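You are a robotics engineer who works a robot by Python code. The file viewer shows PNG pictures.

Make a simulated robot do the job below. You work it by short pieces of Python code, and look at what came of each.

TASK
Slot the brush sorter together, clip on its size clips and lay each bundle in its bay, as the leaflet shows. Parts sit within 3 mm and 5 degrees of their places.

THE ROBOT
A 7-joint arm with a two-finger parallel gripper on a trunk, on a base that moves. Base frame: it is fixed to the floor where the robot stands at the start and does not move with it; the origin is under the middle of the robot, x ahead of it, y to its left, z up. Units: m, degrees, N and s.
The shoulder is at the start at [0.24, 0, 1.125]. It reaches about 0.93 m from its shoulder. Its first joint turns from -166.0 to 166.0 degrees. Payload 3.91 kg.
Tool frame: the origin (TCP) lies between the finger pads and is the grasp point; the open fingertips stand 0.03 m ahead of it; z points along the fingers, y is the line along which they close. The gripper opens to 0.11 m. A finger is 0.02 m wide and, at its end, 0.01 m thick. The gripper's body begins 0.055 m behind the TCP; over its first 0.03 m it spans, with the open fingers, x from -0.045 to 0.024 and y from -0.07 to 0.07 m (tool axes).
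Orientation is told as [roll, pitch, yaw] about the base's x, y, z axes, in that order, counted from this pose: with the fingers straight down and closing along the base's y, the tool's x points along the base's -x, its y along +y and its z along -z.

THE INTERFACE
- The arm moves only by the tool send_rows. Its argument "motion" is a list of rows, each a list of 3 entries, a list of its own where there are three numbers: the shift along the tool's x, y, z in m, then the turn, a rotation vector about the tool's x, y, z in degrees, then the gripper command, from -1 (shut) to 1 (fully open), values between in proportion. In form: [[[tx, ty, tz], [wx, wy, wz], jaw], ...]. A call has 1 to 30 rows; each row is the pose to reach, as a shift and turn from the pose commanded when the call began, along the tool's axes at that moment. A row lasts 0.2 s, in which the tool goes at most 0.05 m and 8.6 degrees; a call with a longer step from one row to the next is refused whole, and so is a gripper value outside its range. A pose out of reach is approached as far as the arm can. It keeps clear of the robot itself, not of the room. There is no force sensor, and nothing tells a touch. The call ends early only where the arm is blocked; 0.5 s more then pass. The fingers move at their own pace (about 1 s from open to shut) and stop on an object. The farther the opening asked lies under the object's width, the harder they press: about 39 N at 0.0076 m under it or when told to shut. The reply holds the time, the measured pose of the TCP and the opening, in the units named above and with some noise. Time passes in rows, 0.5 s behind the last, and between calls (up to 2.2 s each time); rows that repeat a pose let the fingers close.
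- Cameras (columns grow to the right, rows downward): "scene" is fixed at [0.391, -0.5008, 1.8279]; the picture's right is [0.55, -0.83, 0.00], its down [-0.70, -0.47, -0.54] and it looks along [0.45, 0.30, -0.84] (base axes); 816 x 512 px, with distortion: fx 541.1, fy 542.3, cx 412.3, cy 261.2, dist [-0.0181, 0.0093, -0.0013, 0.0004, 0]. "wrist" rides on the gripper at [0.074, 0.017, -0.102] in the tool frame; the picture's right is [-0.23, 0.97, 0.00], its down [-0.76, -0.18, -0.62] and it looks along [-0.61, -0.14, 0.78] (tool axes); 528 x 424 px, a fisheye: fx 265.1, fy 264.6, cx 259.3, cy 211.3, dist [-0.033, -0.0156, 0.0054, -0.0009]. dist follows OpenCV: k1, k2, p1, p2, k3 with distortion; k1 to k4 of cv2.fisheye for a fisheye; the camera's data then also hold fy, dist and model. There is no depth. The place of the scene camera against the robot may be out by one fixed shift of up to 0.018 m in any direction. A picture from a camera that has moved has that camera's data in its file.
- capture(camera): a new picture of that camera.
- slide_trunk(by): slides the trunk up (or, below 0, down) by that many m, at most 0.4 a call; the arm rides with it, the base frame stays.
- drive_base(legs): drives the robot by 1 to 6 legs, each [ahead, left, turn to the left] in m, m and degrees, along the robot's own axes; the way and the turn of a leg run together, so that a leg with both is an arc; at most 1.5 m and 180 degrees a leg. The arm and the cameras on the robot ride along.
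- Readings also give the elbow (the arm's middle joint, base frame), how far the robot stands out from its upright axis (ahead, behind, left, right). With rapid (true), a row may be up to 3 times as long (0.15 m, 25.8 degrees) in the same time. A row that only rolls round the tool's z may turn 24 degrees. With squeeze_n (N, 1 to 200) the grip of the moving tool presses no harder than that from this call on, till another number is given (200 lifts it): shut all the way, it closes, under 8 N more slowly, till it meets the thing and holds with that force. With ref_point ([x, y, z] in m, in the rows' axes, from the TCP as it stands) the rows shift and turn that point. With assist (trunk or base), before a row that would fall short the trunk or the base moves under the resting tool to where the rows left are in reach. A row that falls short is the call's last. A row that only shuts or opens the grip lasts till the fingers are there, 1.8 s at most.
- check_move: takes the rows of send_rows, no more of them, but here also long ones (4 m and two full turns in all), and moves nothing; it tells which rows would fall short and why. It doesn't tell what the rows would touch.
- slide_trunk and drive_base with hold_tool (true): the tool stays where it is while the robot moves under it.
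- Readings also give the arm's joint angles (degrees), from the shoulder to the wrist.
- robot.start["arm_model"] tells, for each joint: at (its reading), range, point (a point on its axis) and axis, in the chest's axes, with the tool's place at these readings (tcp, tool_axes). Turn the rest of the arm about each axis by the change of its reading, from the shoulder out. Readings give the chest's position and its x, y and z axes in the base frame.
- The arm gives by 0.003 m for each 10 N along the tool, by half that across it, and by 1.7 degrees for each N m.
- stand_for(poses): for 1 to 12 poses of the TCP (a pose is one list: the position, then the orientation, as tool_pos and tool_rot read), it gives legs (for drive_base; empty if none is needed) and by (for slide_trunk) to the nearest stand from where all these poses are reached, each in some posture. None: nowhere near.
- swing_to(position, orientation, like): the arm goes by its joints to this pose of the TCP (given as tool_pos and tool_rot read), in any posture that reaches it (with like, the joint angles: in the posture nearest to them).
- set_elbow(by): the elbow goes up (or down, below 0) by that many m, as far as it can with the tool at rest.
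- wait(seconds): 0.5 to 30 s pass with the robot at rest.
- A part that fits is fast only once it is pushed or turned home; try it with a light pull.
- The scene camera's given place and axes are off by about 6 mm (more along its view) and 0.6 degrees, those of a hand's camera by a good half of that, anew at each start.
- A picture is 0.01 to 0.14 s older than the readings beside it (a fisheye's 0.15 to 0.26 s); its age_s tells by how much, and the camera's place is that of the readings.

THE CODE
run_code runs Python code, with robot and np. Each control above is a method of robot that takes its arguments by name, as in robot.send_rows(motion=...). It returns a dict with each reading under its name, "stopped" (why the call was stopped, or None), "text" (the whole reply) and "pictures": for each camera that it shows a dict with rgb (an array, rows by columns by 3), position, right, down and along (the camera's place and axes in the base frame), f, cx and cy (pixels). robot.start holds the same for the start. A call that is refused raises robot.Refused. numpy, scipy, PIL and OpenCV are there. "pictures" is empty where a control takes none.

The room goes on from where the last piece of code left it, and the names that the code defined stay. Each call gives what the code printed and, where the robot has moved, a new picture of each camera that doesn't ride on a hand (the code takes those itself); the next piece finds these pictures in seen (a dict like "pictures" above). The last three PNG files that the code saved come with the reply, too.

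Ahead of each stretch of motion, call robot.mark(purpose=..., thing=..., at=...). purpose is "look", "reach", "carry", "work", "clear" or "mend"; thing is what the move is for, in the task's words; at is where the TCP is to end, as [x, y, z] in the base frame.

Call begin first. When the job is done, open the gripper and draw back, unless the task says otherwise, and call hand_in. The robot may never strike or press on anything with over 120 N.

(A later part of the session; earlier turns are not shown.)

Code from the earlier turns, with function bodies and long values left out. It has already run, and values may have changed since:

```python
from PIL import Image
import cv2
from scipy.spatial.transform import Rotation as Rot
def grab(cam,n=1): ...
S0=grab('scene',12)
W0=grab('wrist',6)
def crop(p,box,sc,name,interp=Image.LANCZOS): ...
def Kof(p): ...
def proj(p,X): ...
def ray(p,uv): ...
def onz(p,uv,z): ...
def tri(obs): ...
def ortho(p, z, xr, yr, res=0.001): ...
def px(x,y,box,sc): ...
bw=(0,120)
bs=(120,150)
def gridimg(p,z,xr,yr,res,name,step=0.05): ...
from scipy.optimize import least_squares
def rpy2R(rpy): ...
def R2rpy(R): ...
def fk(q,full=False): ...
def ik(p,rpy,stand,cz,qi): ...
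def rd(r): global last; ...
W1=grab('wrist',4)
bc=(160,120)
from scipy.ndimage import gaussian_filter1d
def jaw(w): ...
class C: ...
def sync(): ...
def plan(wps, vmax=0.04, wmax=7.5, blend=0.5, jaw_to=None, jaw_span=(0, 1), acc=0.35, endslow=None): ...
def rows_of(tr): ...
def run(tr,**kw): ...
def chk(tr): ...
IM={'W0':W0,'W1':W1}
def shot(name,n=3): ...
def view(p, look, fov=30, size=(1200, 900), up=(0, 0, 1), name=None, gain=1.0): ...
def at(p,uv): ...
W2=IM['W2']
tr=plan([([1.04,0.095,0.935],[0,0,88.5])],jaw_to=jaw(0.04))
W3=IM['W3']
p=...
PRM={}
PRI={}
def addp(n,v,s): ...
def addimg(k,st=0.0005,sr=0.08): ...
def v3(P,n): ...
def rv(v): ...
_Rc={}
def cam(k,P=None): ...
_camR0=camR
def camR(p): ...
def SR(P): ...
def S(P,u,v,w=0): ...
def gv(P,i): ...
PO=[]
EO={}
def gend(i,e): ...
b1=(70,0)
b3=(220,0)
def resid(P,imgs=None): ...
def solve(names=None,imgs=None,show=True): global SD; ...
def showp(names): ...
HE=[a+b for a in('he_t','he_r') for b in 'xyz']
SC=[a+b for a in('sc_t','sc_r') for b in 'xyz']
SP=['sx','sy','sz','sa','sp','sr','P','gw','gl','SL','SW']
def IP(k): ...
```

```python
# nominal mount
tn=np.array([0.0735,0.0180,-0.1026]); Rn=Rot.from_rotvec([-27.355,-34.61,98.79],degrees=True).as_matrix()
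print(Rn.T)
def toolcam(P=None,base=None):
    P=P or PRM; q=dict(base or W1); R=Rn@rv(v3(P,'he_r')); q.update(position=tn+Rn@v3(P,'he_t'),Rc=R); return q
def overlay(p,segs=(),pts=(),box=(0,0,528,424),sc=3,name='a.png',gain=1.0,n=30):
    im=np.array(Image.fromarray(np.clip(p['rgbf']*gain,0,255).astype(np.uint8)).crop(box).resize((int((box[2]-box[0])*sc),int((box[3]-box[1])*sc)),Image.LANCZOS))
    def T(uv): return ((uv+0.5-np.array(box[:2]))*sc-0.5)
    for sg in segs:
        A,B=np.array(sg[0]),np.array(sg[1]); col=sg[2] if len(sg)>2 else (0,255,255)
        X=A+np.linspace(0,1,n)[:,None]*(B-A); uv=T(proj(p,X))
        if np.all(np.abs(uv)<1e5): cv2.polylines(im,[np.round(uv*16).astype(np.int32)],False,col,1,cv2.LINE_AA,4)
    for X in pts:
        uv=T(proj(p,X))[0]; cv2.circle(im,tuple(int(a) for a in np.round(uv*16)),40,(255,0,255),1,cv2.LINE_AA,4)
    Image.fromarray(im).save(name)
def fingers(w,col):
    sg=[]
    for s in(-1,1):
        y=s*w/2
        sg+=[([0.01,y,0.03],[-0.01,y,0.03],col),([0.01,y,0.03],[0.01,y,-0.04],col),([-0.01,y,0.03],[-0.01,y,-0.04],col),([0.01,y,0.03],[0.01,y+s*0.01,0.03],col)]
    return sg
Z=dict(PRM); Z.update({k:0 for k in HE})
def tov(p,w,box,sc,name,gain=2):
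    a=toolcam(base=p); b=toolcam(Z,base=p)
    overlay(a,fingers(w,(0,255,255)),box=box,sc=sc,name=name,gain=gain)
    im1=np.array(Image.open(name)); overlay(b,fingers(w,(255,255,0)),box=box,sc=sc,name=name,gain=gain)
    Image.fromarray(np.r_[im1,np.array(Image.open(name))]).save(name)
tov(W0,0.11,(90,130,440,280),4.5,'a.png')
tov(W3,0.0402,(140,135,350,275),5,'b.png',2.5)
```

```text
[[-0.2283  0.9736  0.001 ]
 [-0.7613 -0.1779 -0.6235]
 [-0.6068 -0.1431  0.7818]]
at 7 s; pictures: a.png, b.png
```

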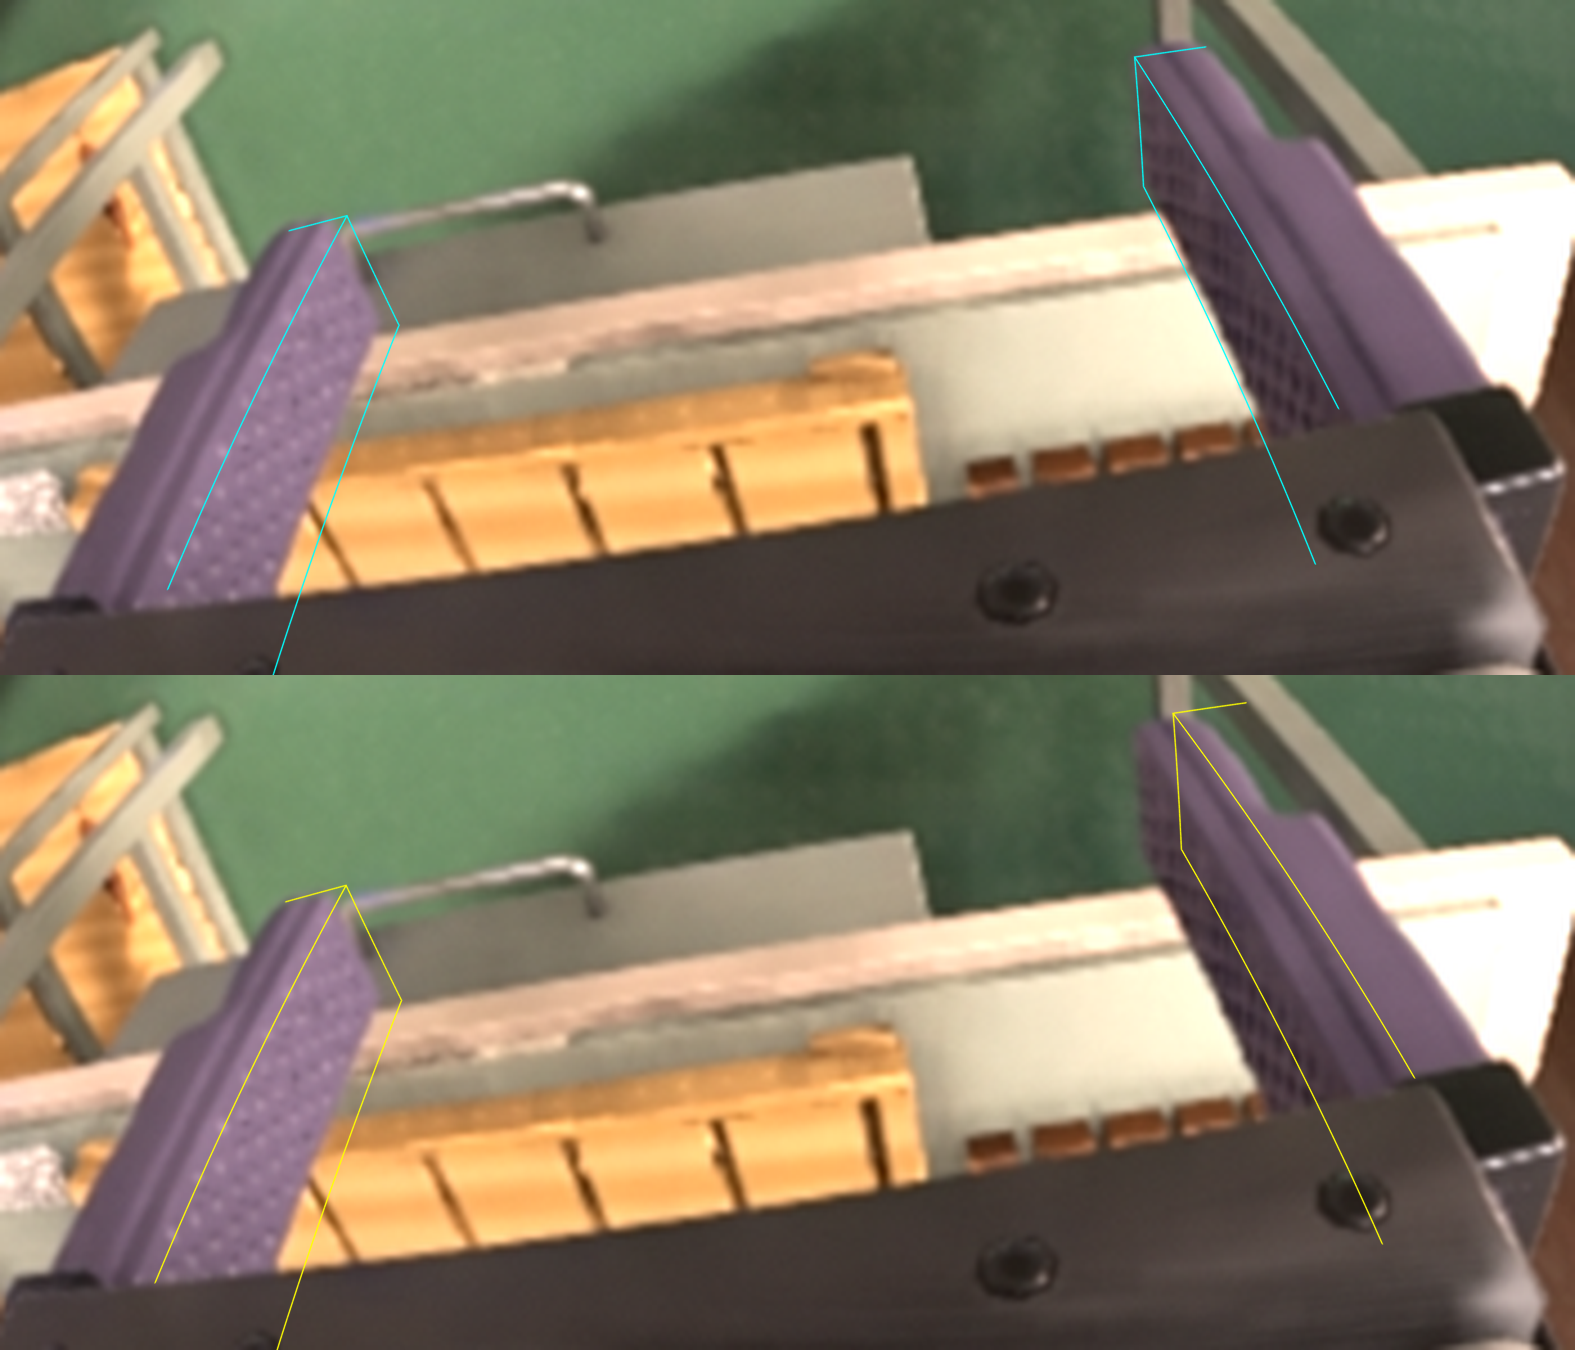

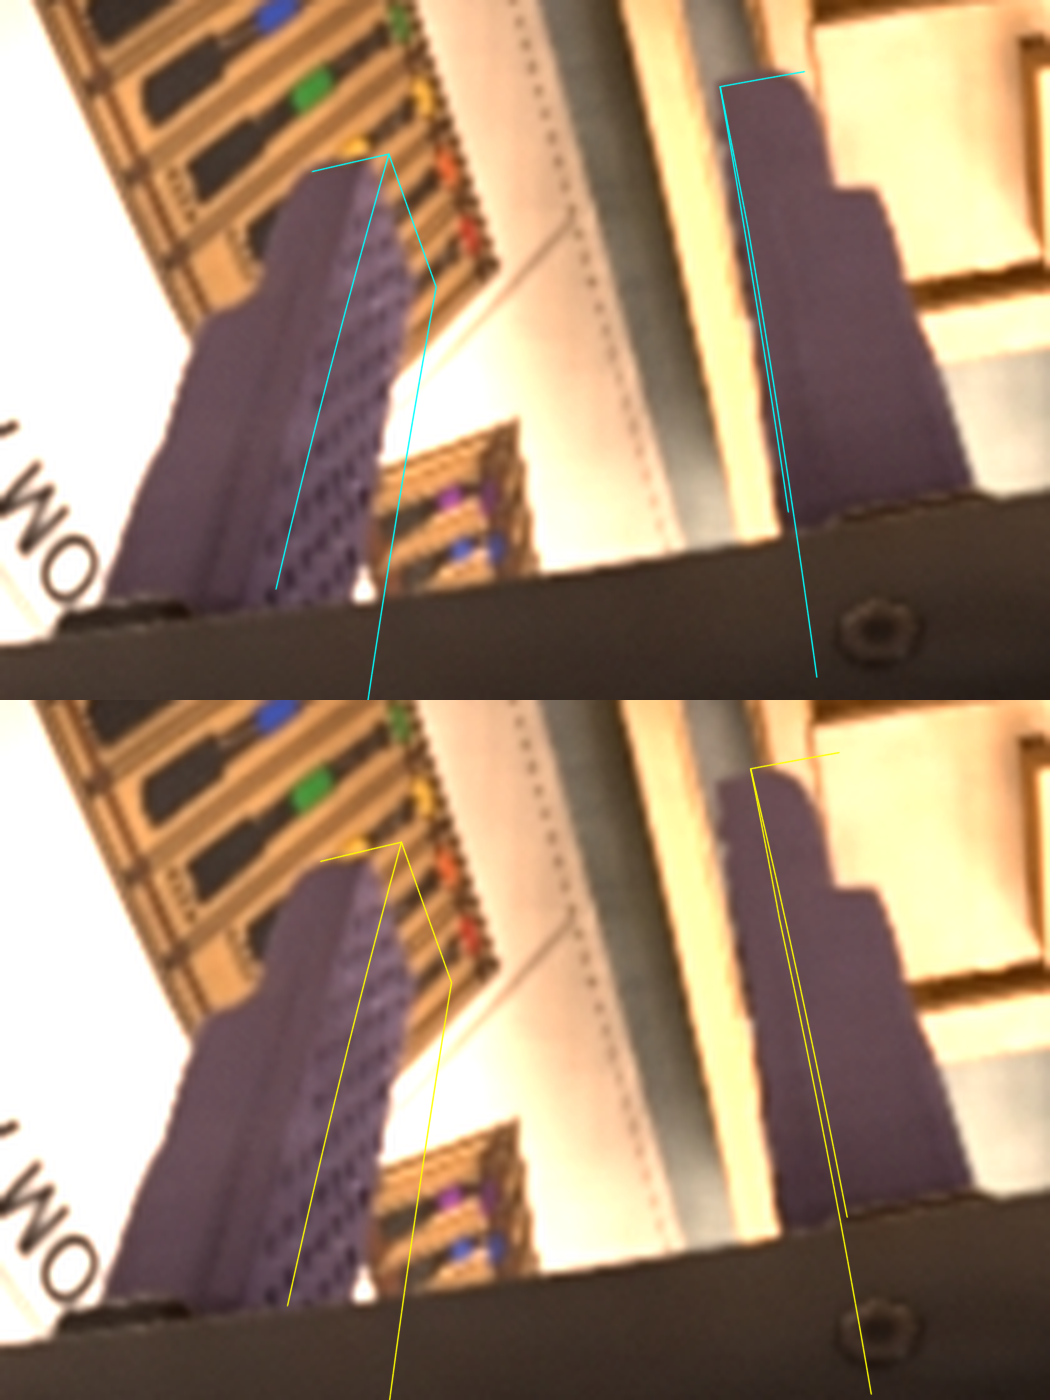

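```python
BODY=np.zeros((424,528),np.uint8)
cv2.fillPoly(BODY,[np.array([[92,262],[200,251],[300,238],[405,217],[426,212],[440,232],[436,272],[450,305],[466,355],[445,424],[60,424],[58,360],[76,305],[84,275]],np.int32)],1)
yy,xx=np.mgrid[:424,:528]; BODY[np.hypot(xx-259.3,yy-211.3)>268]=1; BODY[:3]=1; BODY[:,:3]=1; BODY[:,-3:]=1
def toolpose(k,P=None):
    P=P or PRM; c=cam(k,P); Rtc=Rn@rv(v3(P,'he_r')); ttc=tn+Rn@v3(P,'he_t')
    R=c['Rc']@Rtc.T; return c['position']-R@ttc,R
def TT(k,P,X):
    t,R=toolpose(k,P); return t+np.asarray(X,float)@R.T
def fboxes(k):
    t,R=toolpose(k); w=IM[k]['width']; B=[]
    for s in(-1,1):
        B.append((t+R@[0,s*(w/2+0.005),0.016],R,np.array([0.0125,0.0075,0.0165])))
        B.append((t+R@[0,s*(w/2+0.008),-0.025],R,np.array([0.0125,0.0105,0.033])))
    return B
def hidden(o,X,boxes,eps=0.002):
    h=np.zeros(len(X),bool); D=X-o; L=np.linalg.norm(D,axis=1); D=D/L[:,None]
    for c,R,hs in boxes:
        ol=(o-c)@R; Dl=D@R; Dl=np.where(np.abs(Dl)<1e-9,1e-9,Dl)
        t1=(-hs-ol)/Dl; t2=(hs-ol)/Dl
        tn_=np.minimum(t1,t2).max(1); tf=np.maximum(t1,t2).min(1)
        h|=(tn_<tf)&(tn_<L-eps)&(tf>0)
    return h
CH={'L':np.array([.35,.5,.15]),'W':np.array([1,0,-1.]),'R':np.array([1,0,0.]),'RG':np.array([1,-1,0.]),'G':np.array([0,1,0.]),'B':np.array([0,0,1.])}
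EDBG={}
def medge(k,nm,fn,bright,ch='L',rng=2.5,boxes=(),step=3.0,sig=0.35,minG=3,fing=True,trim=0.003,pick='max',store=True,neff=12):
    c=cam(k); A,B=fn(PRM); L=np.linalg.norm(B-A); d=(B-A)/L
    s=np.linspace(trim,L-trim,400); X=A+s[:,None]*d; uv=proj(c,X)
    al=np.r_[0,np.cumsum(np.linalg.norm(np.diff(uv,axis=0),axis=1))]
    EO.pop((k,nm),None); EDBG.pop((k,nm),None)
    if al[-1]<1: return None
    s=np.interp(np.arange(0,al[-1],step),al,s); X=A+s[:,None]*d; uv=proj(c,X)
    H,Wd=c['rgb'].shape[:2]
    ok=(uv[:,0]>4)&(uv[:,0]<Wd-5)&(uv[:,1]>4)&(uv[:,1]<H-5)&(((X-c['position'])@c['along'])>0)
    bx=list(boxes)
    if c['model']=='fisheye':
        ui=np.clip(np.round(uv).astype(int),0,[Wd-1,H-1]); ok&=BODY[ui[:,1],ui[:,0]]==0
        if fing: bx+=fboxes(k)
    ok&=~hidden(c['position'],X,bx)
    X=X[ok]; uv=uv[ok]
    if len(X)<2: return None
    tg=proj(c,X+d*1e-4)-uv; tg/=np.linalg.norm(tg,axis=1)[:,None]; nr=np.c_[-tg[:,1],tg[:,0]]
    if bright is not None:
        sg=np.sign(((proj(c,X+np.array(bright)*1e-4)-uv)*nr).sum(1)); nr=nr*sg[:,None]
    g=(c['rgbf']@(CH[ch] if isinstance(ch,str) else np.array(ch,float))).astype(np.float32)
    o=np.arange(-rng-1.5,rng+1.51,0.1); prof=0
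    for a in(-1.5,-0.5,0.5,1.5):
        Q=uv[:,None,:]+o[None,:,None]*nr[:,None,:]+a*tg[:,None,:]
        prof=prof+cv2.remap(g,Q[...,0].astype(np.float32),Q[...,1].astype(np.float32),cv2.INTER_CUBIC)/4
    gr=gaussian_filter1d(prof,4,axis=1,order=1,mode='nearest')*10
    if bright is None: gr=np.abs(gr)
    lo=15; hi=len(o)-15; off=[]; keep=[]
    for i in range(len(X)):
        gi=gr[i]; pk=[j for j in range(lo,hi) if gi[j]>=gi[j-1] and gi[j]>gi[j+1] and gi[j]>minG]
        if not pk: continue
        gm=max(gi[j] for j in pk); pk2=[j for j in pk if gi[j]>0.35*gm]
        j={'max':max(pk,key=lambda j:gi[j]),'bright':pk2[-1],'dark':pk2[0],'near':min(pk2,key=lambda j:abs(o[j]))}[pick]
        den=gi[j-1]-2*gi[j]+gi[j+1]; off.append(o[j]+0.05*(gi[j-1]-gi[j+1])/den); keep.append(i)
    if len(keep)<2: return None
    off=np.array(off); m=uv[keep]+off[:,None]*nr[keep]
    vc=ray(c,m)@c['Rc']
    if store:
        EO[(k,nm)]=(fn,vc,sig*max(1,np.sqrt(len(m)/neff))); EDBG[(k,nm)]=m
    return len(m),round(float(np.median(off)),2),round(float(np.std(off)),2)
def erep(imgs=None,pre=''):
    for (k,nm),(fn,vc,s) in EO.items():
        if (imgs is None or k in imgs) and nm.startswith(pre):
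            c=cam(k); A,B=fn(PRM); n=np.cross(A-c['position'],B-c['position']); n/=np.linalg.norm(n); r=vc@(c['Rc'].T@n)*c['f']
            print('%s/%s n%d %.2f±%.2f'%(k,nm,len(r),np.median(r),np.std(r)),end=' | ')
    print()
def gedge(i,s): return lambda P:(S(P,-P['gl']/2,gv(P,i)+s*P['gw']/2),S(P,P['gl']/2,gv(P,i)+s*P['gw']/2))
def stopboxes():
    R=SR(PRM); return [(S(PRM,u,(gv(PRM,i)+gv(PRM,i+1))/2,0.006),R,np.array([0.006,0.023,0.009])) for i,u in((1,0.112),(2,0.112),(3,0.095),(4,0.117))]
def grooves(k,which=range(1,8),boxes=(),rng=2.0):
    for i in which:
        for s in(-1,1):
            medge(k,'g%d%+d'%(i,s),gedge(i,s),SR(PRM)@[0,s,0],'L',rng,list(boxes)+stopboxes(),minG=5,pick='bright',trim=0.006)
addp('f_y',0,0.001); addp('f_x',0.0095,0.0007); addp('f_tilt',0,0.01)
def fedge(k,s): return lambda P:tuple(TT(k,P,[[-P['f_x'],s*(IM[k]['width']/2+P['f_y']),0.026],[-P['f_x'],s*(IM[k]['width']/2+P['f_y']+0.05*P['f_tilt']),-0.024]]))
for it in range(2):
    for k in('W1','W2','W3'): grooves(k)
    grooves('S0',rng=1.5)
    for k in('W0','W1','W2','W3'):
        for s in(-1,1):
            if k=='W3' and s==1: continue
            t,R=toolpose(k); print(k,s,medge(k,'f%+d'%s,fedge(k,s),R@[0,-s,0],'G',6 if it==0 else 2.5,fing=False,sig=0.5,minG=4))
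    solve()
for g in (HE,SC,SP,['f_y','f_x','f_tilt'],IP('W0'),IP('W1'),IP('W2'),IP('W3')): showp(g)
erep()
```

```text
W0 -1 (13, -3.97, 0.95)
W0 1 (18, -0.69, 0.21)
W1 -1 (15, -0.69, 3.66)
W1 1 (18, -0.72, 0.19)
W2 -1 (17, -4.25, 0.23)
W2 1 (18, -0.61, 2.1)
W3 -1 (18, -3.98, 3.47)
cost 440.1 n 2134
W0 -1 (14, -0.14, 0.45)
W0 1 (18, -0.09, 0.17)
W1 -1 (12, -0.16, 0.56)
W1 1 (18, -0.06, 0.15)
W2 -1 (18, -0.26, 0.59)
W2 1 (18, 0.05, 0.52)
W3 -1 (16, -0.77, 0.78)
cost 272.1 n 2130
he_tx=4.14(0.25)  he_ty=2.15(1.33)  he_tz=-8.66(1.45)  he_rx=0.20(0.10)  he_ry=0.07(0.08)  he_rz=-0.36(0.10)  
sc_tx=-15.08(4.81)  sc_ty=-0.52(3.53)  sc_tz=10.90(4.40)  sc_rx=0.18(0.21)  sc_ry=-0.24(0.21)  sc_rz=0.21(0.13)  
sx=857.80(0.63)  sy=-14.73(0.55)  sz=837.29(2.07)  sa=-1.73(0.11)  sp=-0.04(0.05)  sr=0.03(0.05)  P=64.25(0.18)  gw=7.16(0.05)  gl=282.02(0.76)  SL=298.00(20.00)  SW=420.00(20.00)  
f_y=0.94(0.20)  f_x=9.44(0.58)  f_tilt=-0.61(2.98)  
W0_tx=0.18(0.48)  W0_ty=0.01(0.48)  W0_tz=0.13(0.49)  W0_rx=-0.01(0.08)  W0_ry=-0.05(0.07)  W0_rz=0.02(0.08)  
W1_tx=0.29(0.44)  W1_ty=0.24(0.40)  W1_tz=0.12(0.40)  W1_rx=-0.02(0.06)  W1_ry=-0.07(0.06)  W1_rz=0.26(0.06)  
W2_tx=-0.75(0.45)  W2_ty=-0.27(0.37)  W2_tz=0.44(0.37)  W2_rx=0.00(0.06)  W2_ry=0.10(0.07)  W2_rz=-0.12(0.06)  
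W3_tx=0.31(0.46)  W3_ty=0.02(0.43)  W3_tz=-0.71(0.38)  W3_rx=-0.05(0.07)  W3_ry=0.00(0.07)  W3_rz=-0.14(0.06)  
W1/g1-1 n36 0.05±0.17 | W1/g1+1 n36 -0.18±0.19 | W1/g2-1 n56 -0.04±0.24 | W1/g2+1 n56 -0.01±0.36 | W1/g3-1 n56 -0.30±0.27 | W1/g3+1 n56 0.30±0.18 | W1/g4-1 n55 -0.54±0.54 | W1/g4+1 n56 0.36±0.06 | W1/g5-1 n54 -0.22±0.26 | W1/g5+1 n52 0.16±0.15 | W1/g6-1 n35 -0.34±0.13 | W1/g6+1 n36 0.32±0.12 | W1/g7-1 n39 -0.39±0.10 | W1/g7+1 n38 0.37±0.07 | W2/g1-1 n38 0.55±0.22 | W2/g1+1 n39 -0.31±0.15 | W2/g2-1 n35 0.13±0.32 | W2/g2+1 n36 -0.37±0.34 | W2/g3-1 n35 -0.14±0.45 | W2/g3+1 n34 0.17±0.21 | W2/g4-1 n35 -0.37±0.53 | W2/g4+1 n32 0.15±0.11 | W2/g5-1 n17 -0.39±0.21 | W2/g5+1 n16 0.29±0.09 | W2/g6-1 n7 -0.39±0.05 | W2/g6+1 n8 0.48±0.04 | W3/g1-1 n54 0.28±0.32 | W3/g1+1 n58 -0.34±0.33 | W3/g2-1 n63 0.46±0.20 | W3/g2+1 n68 -0.51±0.21 | W3/g3-1 n62 0.28±0.10 | W3/g3+1 n63 -0.38±0.13 | S0/g1-1 n35 -0.03±0.08 | S0/g1+1 n37 0.08±0.09 | S0/g2-1 n35 -0.09±0.07 | S0/g2+1 n37 0.06±0.08 | S0/g3-1 n36 -0.08±0.10 | S0/g3+1 n37 0.16±0.12 | S0/g4-1 n36 -0.15±0.08 | S0/g4+1 n38 -0.04±0.13 | S0/g5-1 n38 -0.00±0.12 | S0/g5+1 n38 0.02±0.10 | S0/g6-1 n39 -0.03±0.10 | S0/g6+1 n39 0.03±0.07 | S0/g7-1 n40 -0.03±0.05 | S0/g7+1 n40 0.04±0.10 | W0/f-1 n14 -0.01±0.46 | W0/f+1 n18 -0.08±0.17 | W1/f-1 n12 -0.01±0.56 | W1/f+1 n18 -0.05±0.15 | W2/f-1 n18 0.09±0.60 | W2/f+1 n18 0.06±0.53 | W3/f-1 n16 0.07±0.75 |
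at 7 s; pictures: none, as the robot has not moved
```

```python
def fuse(k):
    p=IM[k]
    if 'raw' not in p: p['raw']={a:p[a].copy() for a in('position','right','down','along')}
    Rr=_camR0(p['raw']).T; Rt=rpy2R(p['tool_rot']); R2=Rt@Rn; t2=p['tool_pos']+Rt@tn
    R=Rot.from_matrix([Rr,R2]).mean().as_matrix()
    p.update(position=(p['raw']['position']+t2)/2,right=R[:,0],down=R[:,1],along=R[:,2]); _Rc.pop(k,None)
for k in('W0','W1','W2','W3'):
    fuse(k); addimg(k,0.0005,0.12) if k!='W0' else addimg(k,0.002,0.25)
addp('zt',0.795,0.03); addp('Hd',0.064,0.02); addp('Ld',0.280,0.01); addp('td',0.006,0.002)
def adddiv(n,x,y,a): addp(n+'_x',x,0.03); addp(n+'_y',y,0.03); addp(n+'_a',np.radians(a),0.1)
def DV(P,n,u,v,w):  # u,v in half sizes; w 0 bottom .. 1 top
    a=P[n+'_a']; return np.array([P[n+'_x'],P[n+'_y'],P['zt']+w*P['Hd']])+u*P['Ld']/2*np.array([np.cos(a),np.sin(a),0])+v*P['td']/2*np.array([-np.sin(a),np.cos(a),0])
def dseg(n,a,b): return lambda P:(DV(P,n,*a),DV(P,n,*b))
def boxsegs(f,col=(0,255,255)):
    sg=[]
    for a in(-1,1):
        for w in(0,1): sg+=[(f(-1,a,w),f(1,a,w),col),(f(a,-1,w),f(a,1,w),col)]
        for b in(-1,1): sg.append((f(a,b,0),f(a,b,1),col))
    return sg
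def dsegs(n,col=(0,255,255)): return boxsegs(lambda u,v,w:DV(PRM,n,u,v,w),col)
def gsegs(col=(0,255,0)): return [gedge(i,s)(PRM)+(col,) for i in range(1,8) for s in(-1,1)]
solve()
for g in (HE,SC,SP,IP('W0'),IP('W1'),IP('W2'),IP('W3')): showp(g)
print('D1 topR',tri([(cam('W1'),px(724,706,(0,0),3)),(cam('W2'),px(266,478,(0,0),3)),(cam('S0'),px(1210,392,bc,5))]))
print('mat corner',tri([(cam('S0'),px(205,370,bs,6)),(cam('W0'),px(1483,210,bw,3.5))]))
print('leaf BL',tri([(cam('W1'),px(1401,569,(0,0),3)),(cam('W2'),px(1323,492,(0,0),3)),(cam('S0'),(259,125))]))
print('leaf BR',tri([(cam('W3'),px(689,205,(0,0),3)),(cam('S0'),(386,188))]))
print('leaf TL',tri([(cam('S0'),(276.5,8)),(cam('W1'),px(1479,962,(0,0),3))]))
```

```text
cost 262.7 n 2134
he_tx=4.26(0.34)  he_ty=1.52(1.39)  he_tz=-7.36(1.54)  he_rx=0.27(0.11)  he_ry=0.04(0.12)  he_rz=-0.32(0.13)  
sc_tx=-14.05(4.91)  sc_ty=0.56(3.82)  sc_tz=8.69(4.56)  sc_rx=0.14(0.21)  sc_ry=-0.24(0.21)  sc_rz=0.27(0.16)  
sx=857.75(0.68)  sy=-14.78(0.65)  sz=836.26(2.19)  sa=-1.78(0.15)  sp=-0.02(0.05)  sr=0.03(0.05)  P=64.16(0.20)  gw=7.15(0.05)  gl=281.46(0.87)  SL=298.00(20.00)  SW=420.00(20.00)  
W0_tx=0.81(1.72)  W0_ty=-0.29(1.62)  W0_tz=0.45(1.73)  W0_rx=-0.09(0.21)  W0_ry=-0.12(0.19)  W0_rz=0.08(0.21)  
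W1_tx=0.28(0.46)  W1_ty=0.27(0.44)  W1_tz=-0.08(0.41)  W1_rx=0.01(0.08)  W1_ry=-0.15(0.09)  W1_rz=0.26(0.08)  
W2_tx=-0.61(0.46)  W2_ty=-0.32(0.38)  W2_tz=0.54(0.38)  W2_rx=-0.06(0.08)  W2_ry=0.15(0.10)  W2_rz=-0.14(0.08)  
W3_tx=0.31(0.47)  W3_ty=0.06(0.44)  W3_tz=-0.50(0.40)  W3_rx=-0.07(0.10)  W3_ry=-0.03(0.10)  W3_rz=-0.14(0.08)  
D1 topR (array([ 1.0239, -0.0341,  0.8757]), [array([0.2, 0.1]), array([-0.2, -0.4]), array([ 0.1, -0.1])])
mat corner (array([0.7059, 0.4848, 0.8003]), [array([0.2, 0.5]), array([0.4, 0.4])])
leaf BL (array([1.0612, 0.4616, 0.8158]), [array([-0.8, -0.9]), array([-0.4,  1.6]), array([-0.9, -0.1])])
leaf BR (array([1.0468, 0.0336, 0.8434]), [array([-5.7, -3.4]), array([-2.1,  0.2])])
leaf TL (array([1.2076, 0.4516, 1.0799]), [array([-0.5, -0.2]), array([-0.5,  0.1])])
at 7 s; pictures: none, as the robot has not moved
```

```python
addp('zt',0.803,0.03); addp('Hd',0.072,0.02); adddiv('D1',1.029,0.102,88.3)
overlay(cam('W2'),dsegs('D1')+gsegs(),box=(60,90,380,200),sc=5,name='a.png',gain=1.4)
overlay(cam('W3'),dsegs('D1')+gsegs(),box=(190,0,350,250),sc=5,name='b.png',gain=1.4)
overlay(cam('S0'),dsegs('D1')+gsegs(),box=(290,135,430,235),sc=10,name='c.png',gain=1.2)
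```

```text
at 7 s; pictures: a.png, b.png, c.png
```

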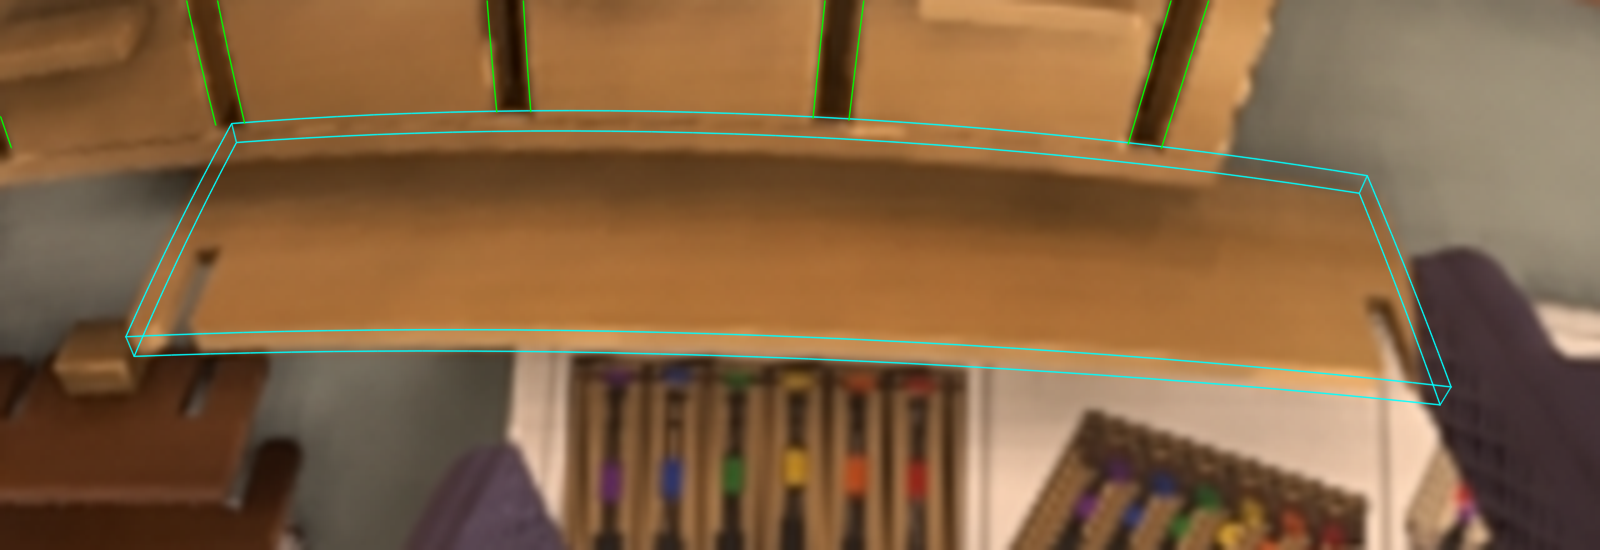

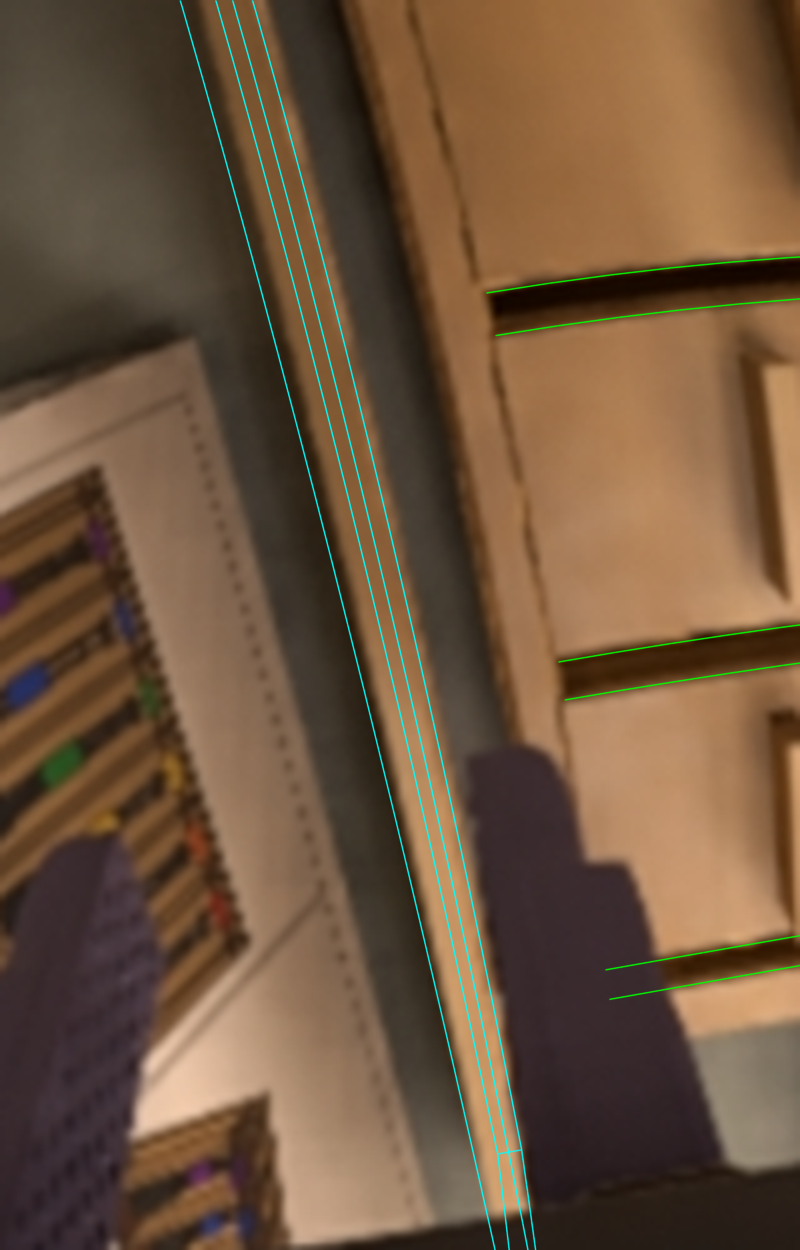

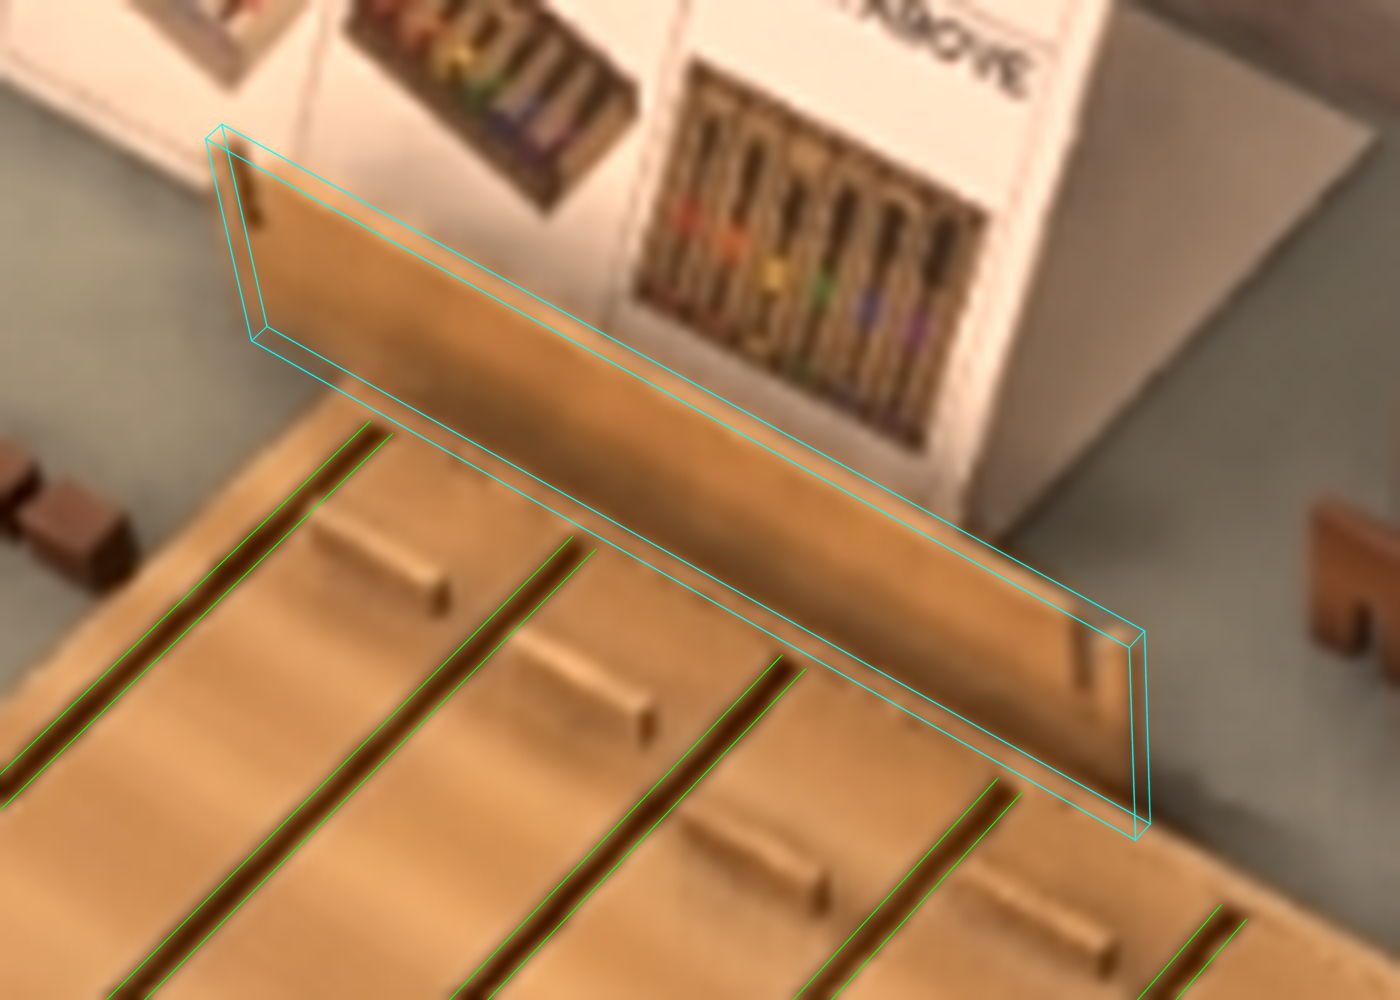

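```python
def sbox(): return [(S(PRM,0,0,-0.0135),SR(PRM),np.array([PRM['SL']/2,PRM['SW']/2,0.0135]))]
def dbox(n,grow=0.0):
    a=PRM[n+'_a']; return (DV(PRM,n,0,0,0.5),rv([0,0,a]),np.array([PRM['Ld']/2+grow,PRM['td']/2+grow,PRM['Hd']/2+grow]))
PRM['zt']=0.811; PRM['Hd']=0.065; PRM['D1_x']=1.027; PRM['D1_y']=0.1
PO.append(('W2',lambda P:DV(P,'D1',1,1,0),px(1367,206,(60,90),5),0.8))
# mat: rectangle on z=zt
addp('m_x',0.70,0.05);addp('m_y',0.48,0.05);addp('m_a',np.radians(-1.7),0.05);addp('mW',0.99,0.1);addp('mD',0.55,0.1)
def MT(P,u,v): a=P['m_a']; return np.array([P['m_x'],P['m_y'],P['zt']])+u*P['mD']*np.array([np.cos(a),np.sin(a),0])-v*P['mW']*np.array([-np.sin(a),np.cos(a),0])
PO.append(('S0',lambda P:MT(P,0,0),px(205,370,bs,6),0.7)); PO.append(('W0',lambda P:MT(P,0,0),px(1483,210,bw,3.5),0.7)); PO.append(('S0',lambda P:MT(P,0,1),px(805,1255,(380,250),6),0.7))
solve()
for it in range(2):
    r_=3 if it==0 else 1.5
    print(medge('W3','D1tb',dseg('D1',(-.85,-1,1),(.85,-1,1)),[-1,0,0],'W',4))
    print(medge('W3','D1bf',dseg('D1',(-1,1,0),(1,1,0)),[1,0,0],'W',4))
    print(medge('W2','D1tb',dseg('D1',(-.85,-1,1),(.85,-1,1)),[0,0,-1],'W',r_))
    print(medge('W2','D1bf',dseg('D1',(0.6,1,0),(1,1,0)),[0,0,1],'W',r_,boxes=sbox()))
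    print(medge('W1','D1tb',dseg('D1',(-.85,-1,1),(.85,-1,1)),[0,0,-1],'W',r_))
    print(medge('S0','D1tb',dseg('D1',(-.85,-1,1),(.85,-1,1)),[0,0,-1],'W',1.5))
    print(medge('W2','D1e-',dseg('D1',(-1,-1,0.1),(-1,-1,.9)),[0,1,0],'W',r_,boxes=sbox()))
    print(medge('W2','D1e+',dseg('D1',(1,-1,0.1),(1,-1,.45)),[0,-1,0],'W',r_,boxes=sbox()))
    print(medge('W1','D1e-',dseg('D1',(-1,-1,0.1),(-1,-1,.9)),[0,1,0],'W',r_,boxes=sbox(),step=2))
    print(medge('S0','D1e-',dseg('D1',(-1,-1,0.1),(-1,-1,.9)),[0,1,0],'W',1.5,boxes=sbox(),step=2))
    print(medge('S0','D1e+',dseg('D1',(1,1,0.1),(1,1,.6)),[0,-1,0],'W',1.5,boxes=sbox(),step=2))
    for k in('W1','W2','S0'): print('matL',medge(k,'matL',lambda P:(MT(P,0,0),MT(P,0.65,0)),[0,1,0],'W',4 if it==0 else 1.5,step=5))
    for k in('W1','S0'): print('matF',medge(k,'matF',lambda P:(MT(P,0,0),MT(P,0,1)),[-1,0,0],'RG',2.5 if it==0 else 1.5,step=8,sig=0.8))
    solve()
DP=['zt','Hd','Ld','td']
def DN(n): return [n+'_x',n+'_y',n+'_a']
for g in (HE,SC,SP,DP+DN('D1'),['m_x','m_y','m_a','mW']): showp(g)
erep(pre='D1'); erep(pre='mat')
overlay(cam('W2'),dsegs('D1')+gsegs(),box=(60,90,380,200),sc=5,name='a.png',gain=1.4)
overlay(cam('W3'),dsegs('D1')+gsegs(),box=(190,0,350,250),sc=5,name='b.png',gain=1.4)
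```

```text
cost 263.1 n 2150
None
None
(14, 0.13, 1.7)
(10, -2.32, 0.13)
(3, -2.5, 0.08)
None
(6, 1.32, 0.18)
None
None
(7, 1.38, 0.14)
None
matL (22, 1.9, 0.6)
matL (18, 2.96, 0.24)
matL (25, 1.52, 0.96)
matF (58, 1.85, 0.3)
matF (55, 1.52, 0.56)
cost 367.6 n 2368
None
(42, -3.18, 0.52)
(6, -0.42, 0.17)
(9, -0.2, 0.16)
(2, -1.39, 0.1)
(4, -1.42, 0.09)
(7, 0.02, 0.48)
None
None
(7, -0.01, 0.11)
None
matL (20, 0.07, 0.56)
matL (18, 0.04, 0.26)
matL (22, 0.07, 0.19)
matF (58, -0.0, 0.22)
matF (55, 0.34, 0.46)
cost 323.6 n 2400
he_tx=4.24(0.34)  he_ty=1.55(1.36)  he_tz=-7.36(1.47)  he_rx=0.33(0.11)  he_ry=0.05(0.12)  he_rz=-0.29(0.13)  
sc_tx=-5.83(3.75)  sc_ty=-0.78(2.75)  sc_tz=9.24(3.68)  sc_rx=-0.13(0.14)  sc_ry=-0.54(0.15)  sc_rz=0.27(0.15)  
sx=857.27(0.67)  sy=-14.70(0.62)  sz=836.42(2.15)  sa=-1.79(0.15)  sp=0.01(0.05)  sr=0.03(0.05)  P=64.08(0.19)  gw=7.14(0.05)  gl=281.69(0.85)  SL=298.00(20.00)  SW=420.00(20.00)  
zt=810.01(2.31)  Hd=67.55(0.76)  Ld=270.44(1.46)  td=13.50(0.61)  D1_x=1031.67(0.70)  D1_y=104.91(0.81)  D1_a=87.64(0.21)  
m_x=701.42(1.44)  m_y=480.82(1.69)  m_a=-1.76(0.17)  mW=1000.78(3.43)  
W3/D1bf n42 -0.03±0.16 | W2/D1tb n6 -0.11±0.14 | W2/D1bf n9 0.09±0.11 | W1/D1tb n2 1.15±0.07 | S0/D1tb n4 1.07±0.09 | W2/D1e- n7 0.09±0.49 | S0/D1e- n7 -0.01±0.10 | 
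W1/matL n20 -0.09±0.59 | W2/matL n18 0.11±0.25 | S0/matL n22 -0.06±0.17 | W1/matF n58 -0.38±0.22 | S0/matF n55 0.76±0.40 |
at 7 s; pictures: a.png, b.png
```

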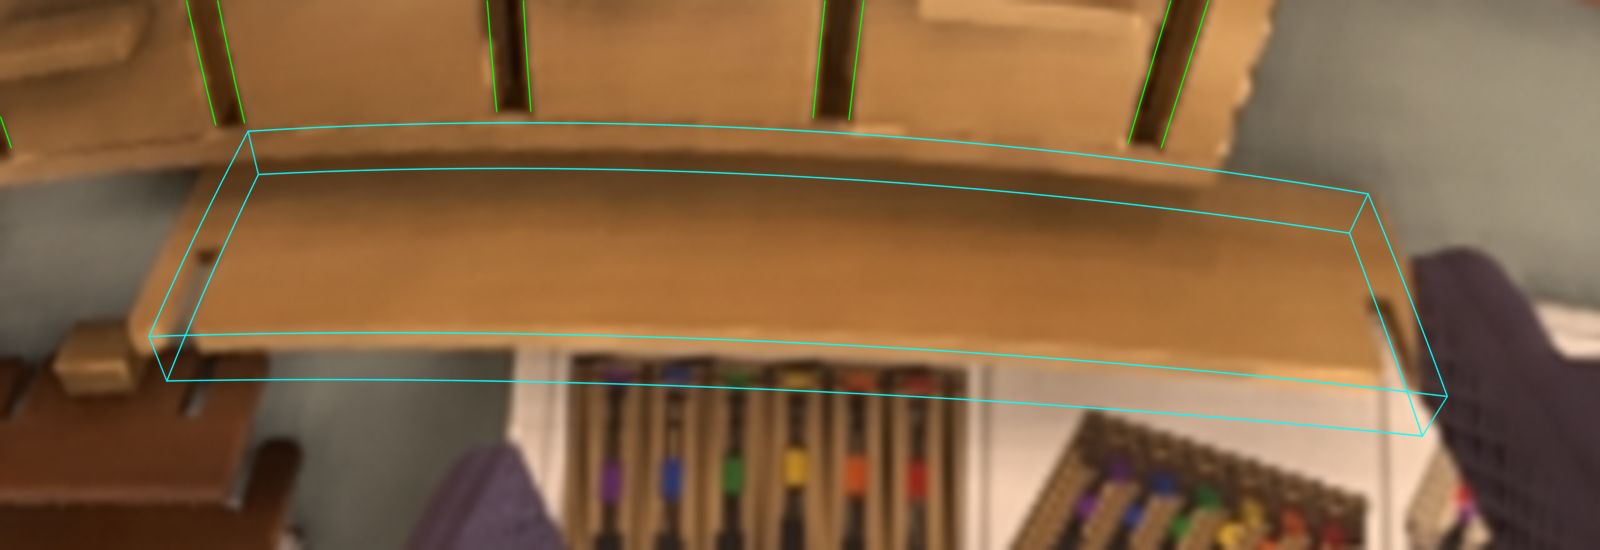

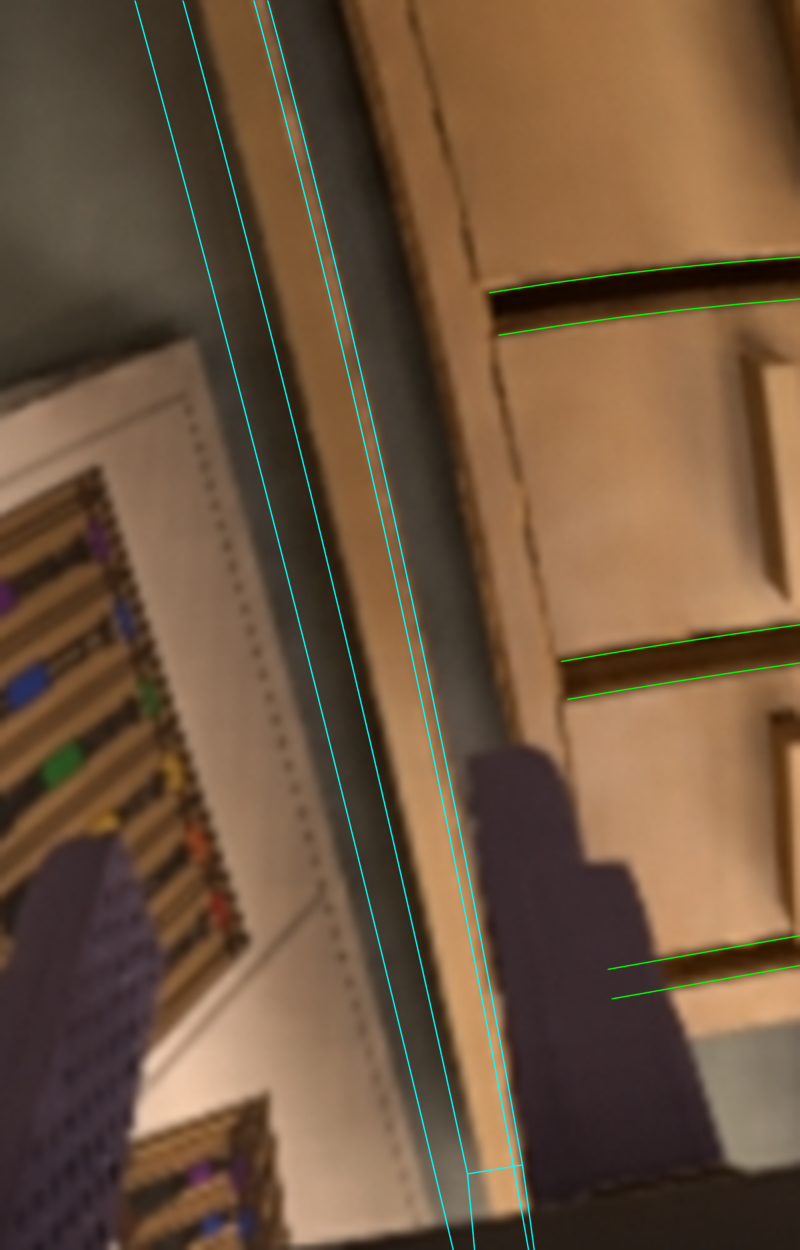

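```python
addp('zt',0.810,0.01); addp('Hd',0.066,0.01); addp('Ld',0.279,0.005); addp('td',0.006,0.0003); adddiv('D1',1.0265,0.1005,88.3)
for k in [k for k in EO if k[1]=='matF']: EO.pop(k)
for it in range(2):
    r_=3 if it==0 else 1.5
    print(medge('W3','D1tb',dseg('D1',(-.85,-1,1),(.85,-1,1)),[-1,0,0],'W',4),
     medge('W3','D1bf',dseg('D1',(-1,1,0),(1,1,0)),[1,0,0],'W',4),
     medge('W2','D1tb',dseg('D1',(-.85,-1,1),(.85,-1,1)),[0,0,-1],'W',r_),
     medge('W2','D1bf',dseg('D1',(0.6,1,0),(1,1,0)),[0,0,1],'W',r_,boxes=sbox()),
     medge('W1','D1tb',dseg('D1',(-.85,-1,1),(.85,-1,1)),[0,0,-1],'W',r_),
     medge('S0','D1tb',dseg('D1',(-.85,-1,1),(.85,-1,1)),[0,0,-1],'W',1.5),
     medge('W2','D1e-',dseg('D1',(-1,1,0.1),(-1,1,.9)),[0,1,0],'W',r_,boxes=sbox()),
     medge('W2','D1e+',dseg('D1',(1,1,0.1),(1,1,.45)),[0,-1,0],'W',r_,boxes=sbox()),
     medge('W1','D1e-',dseg('D1',(-1,1,0.1),(-1,1,.9)),[0,1,0],'W',r_,boxes=sbox(),step=2),
     medge('S0','D1e-',dseg('D1',(-1,-1,0.1),(-1,-1,.9)),[0,1,0],'W',1.5,boxes=sbox(),step=2),
     medge('S0','D1e+',dseg('D1',(1,1,0.1),(1,1,.6)),[0,-1,0],'W',1.5,boxes=sbox(),step=2))
    solve()
for g in (HE,SC,SP,DP+DN('D1'),['m_x','m_y','m_a','mW']): showp(g)
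erep(pre='D1'); erep(pre='mat')
overlay(cam('W2'),dsegs('D1')+gsegs(),box=(60,90,380,200),sc=5,name='a.png',gain=1.4)
overlay(cam('W3'),dsegs('D1')+gsegs(),box=(190,0,350,250),sc=5,name='b.png',gain=1.4)
```

```text
(73, -1.45, 0.46) (48, 0.7, 0.31) (75, -0.01, 0.19) (9, 1.77, 0.12) (36, 0.49, 0.21) (30, 0.37, 0.13) (10, 1.1, 0.14) (2, -0.36, 0.01) (8, 0.26, 0.16) (7, 1.1, 0.11) (4, -0.23, 0.09)
cost 298.8 n 2512
(78, -0.06, 0.12) (48, -0.05, 0.1) (75, 0.04, 0.26) (9, 0.05, 0.11) (36, -0.07, 0.17) (29, -0.04, 0.12) (10, 0.09, 0.14) None (8, -0.22, 0.17) (6, 0.19, 0.14) (4, 0.09, 0.17)
cost 298.1 n 2513
he_tx=4.29(0.34)  he_ty=2.14(1.31)  he_tz=-8.13(1.40)  he_rx=0.27(0.11)  he_ry=0.04(0.12)  he_rz=-0.25(0.13)  
sc_tx=-14.33(3.74)  sc_ty=0.96(2.72)  sc_tz=12.09(3.64)  sc_rx=0.07(0.13)  sc_ry=-0.20(0.15)  sc_rz=0.26(0.15)  
sx=857.64(0.65)  sy=-14.75(0.61)  sz=836.74(2.04)  sa=-1.80(0.15)  sp=-0.02(0.05)  sr=0.07(0.05)  P=64.24(0.18)  gw=7.16(0.05)  gl=281.56(0.81)  SL=298.00(20.00)  SW=420.00(20.00)  
zt=812.58(2.15)  Hd=63.19(0.49)  Ld=278.74(1.15)  td=6.27(0.14)  D1_x=1027.61(0.57)  D1_y=101.59(0.68)  D1_a=87.91(0.17)  
m_x=700.30(2.03)  m_y=479.34(1.60)  m_a=-1.66(0.19)  mW=1000.47(3.13)  
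W3/D1tb n78 0.05±0.13 | W3/D1bf n48 -0.06±0.10 | W2/D1tb n75 -0.05±0.26 | W2/D1bf n9 0.02±0.11 | W1/D1tb n36 0.07±0.17 | S0/D1tb n29 0.09±0.11 | W2/D1e- n10 -0.09±0.15 | W1/D1e- n8 0.20±0.17 | S0/D1e- n6 -0.22±0.14 | S0/D1e+ n4 -0.07±0.17 | 
W1/matL n20 -0.11±0.59 | W2/matL n18 0.12±0.23 | S0/matL n22 -0.03±0.17 |
at 7 s; pictures: a.png, b.png
```

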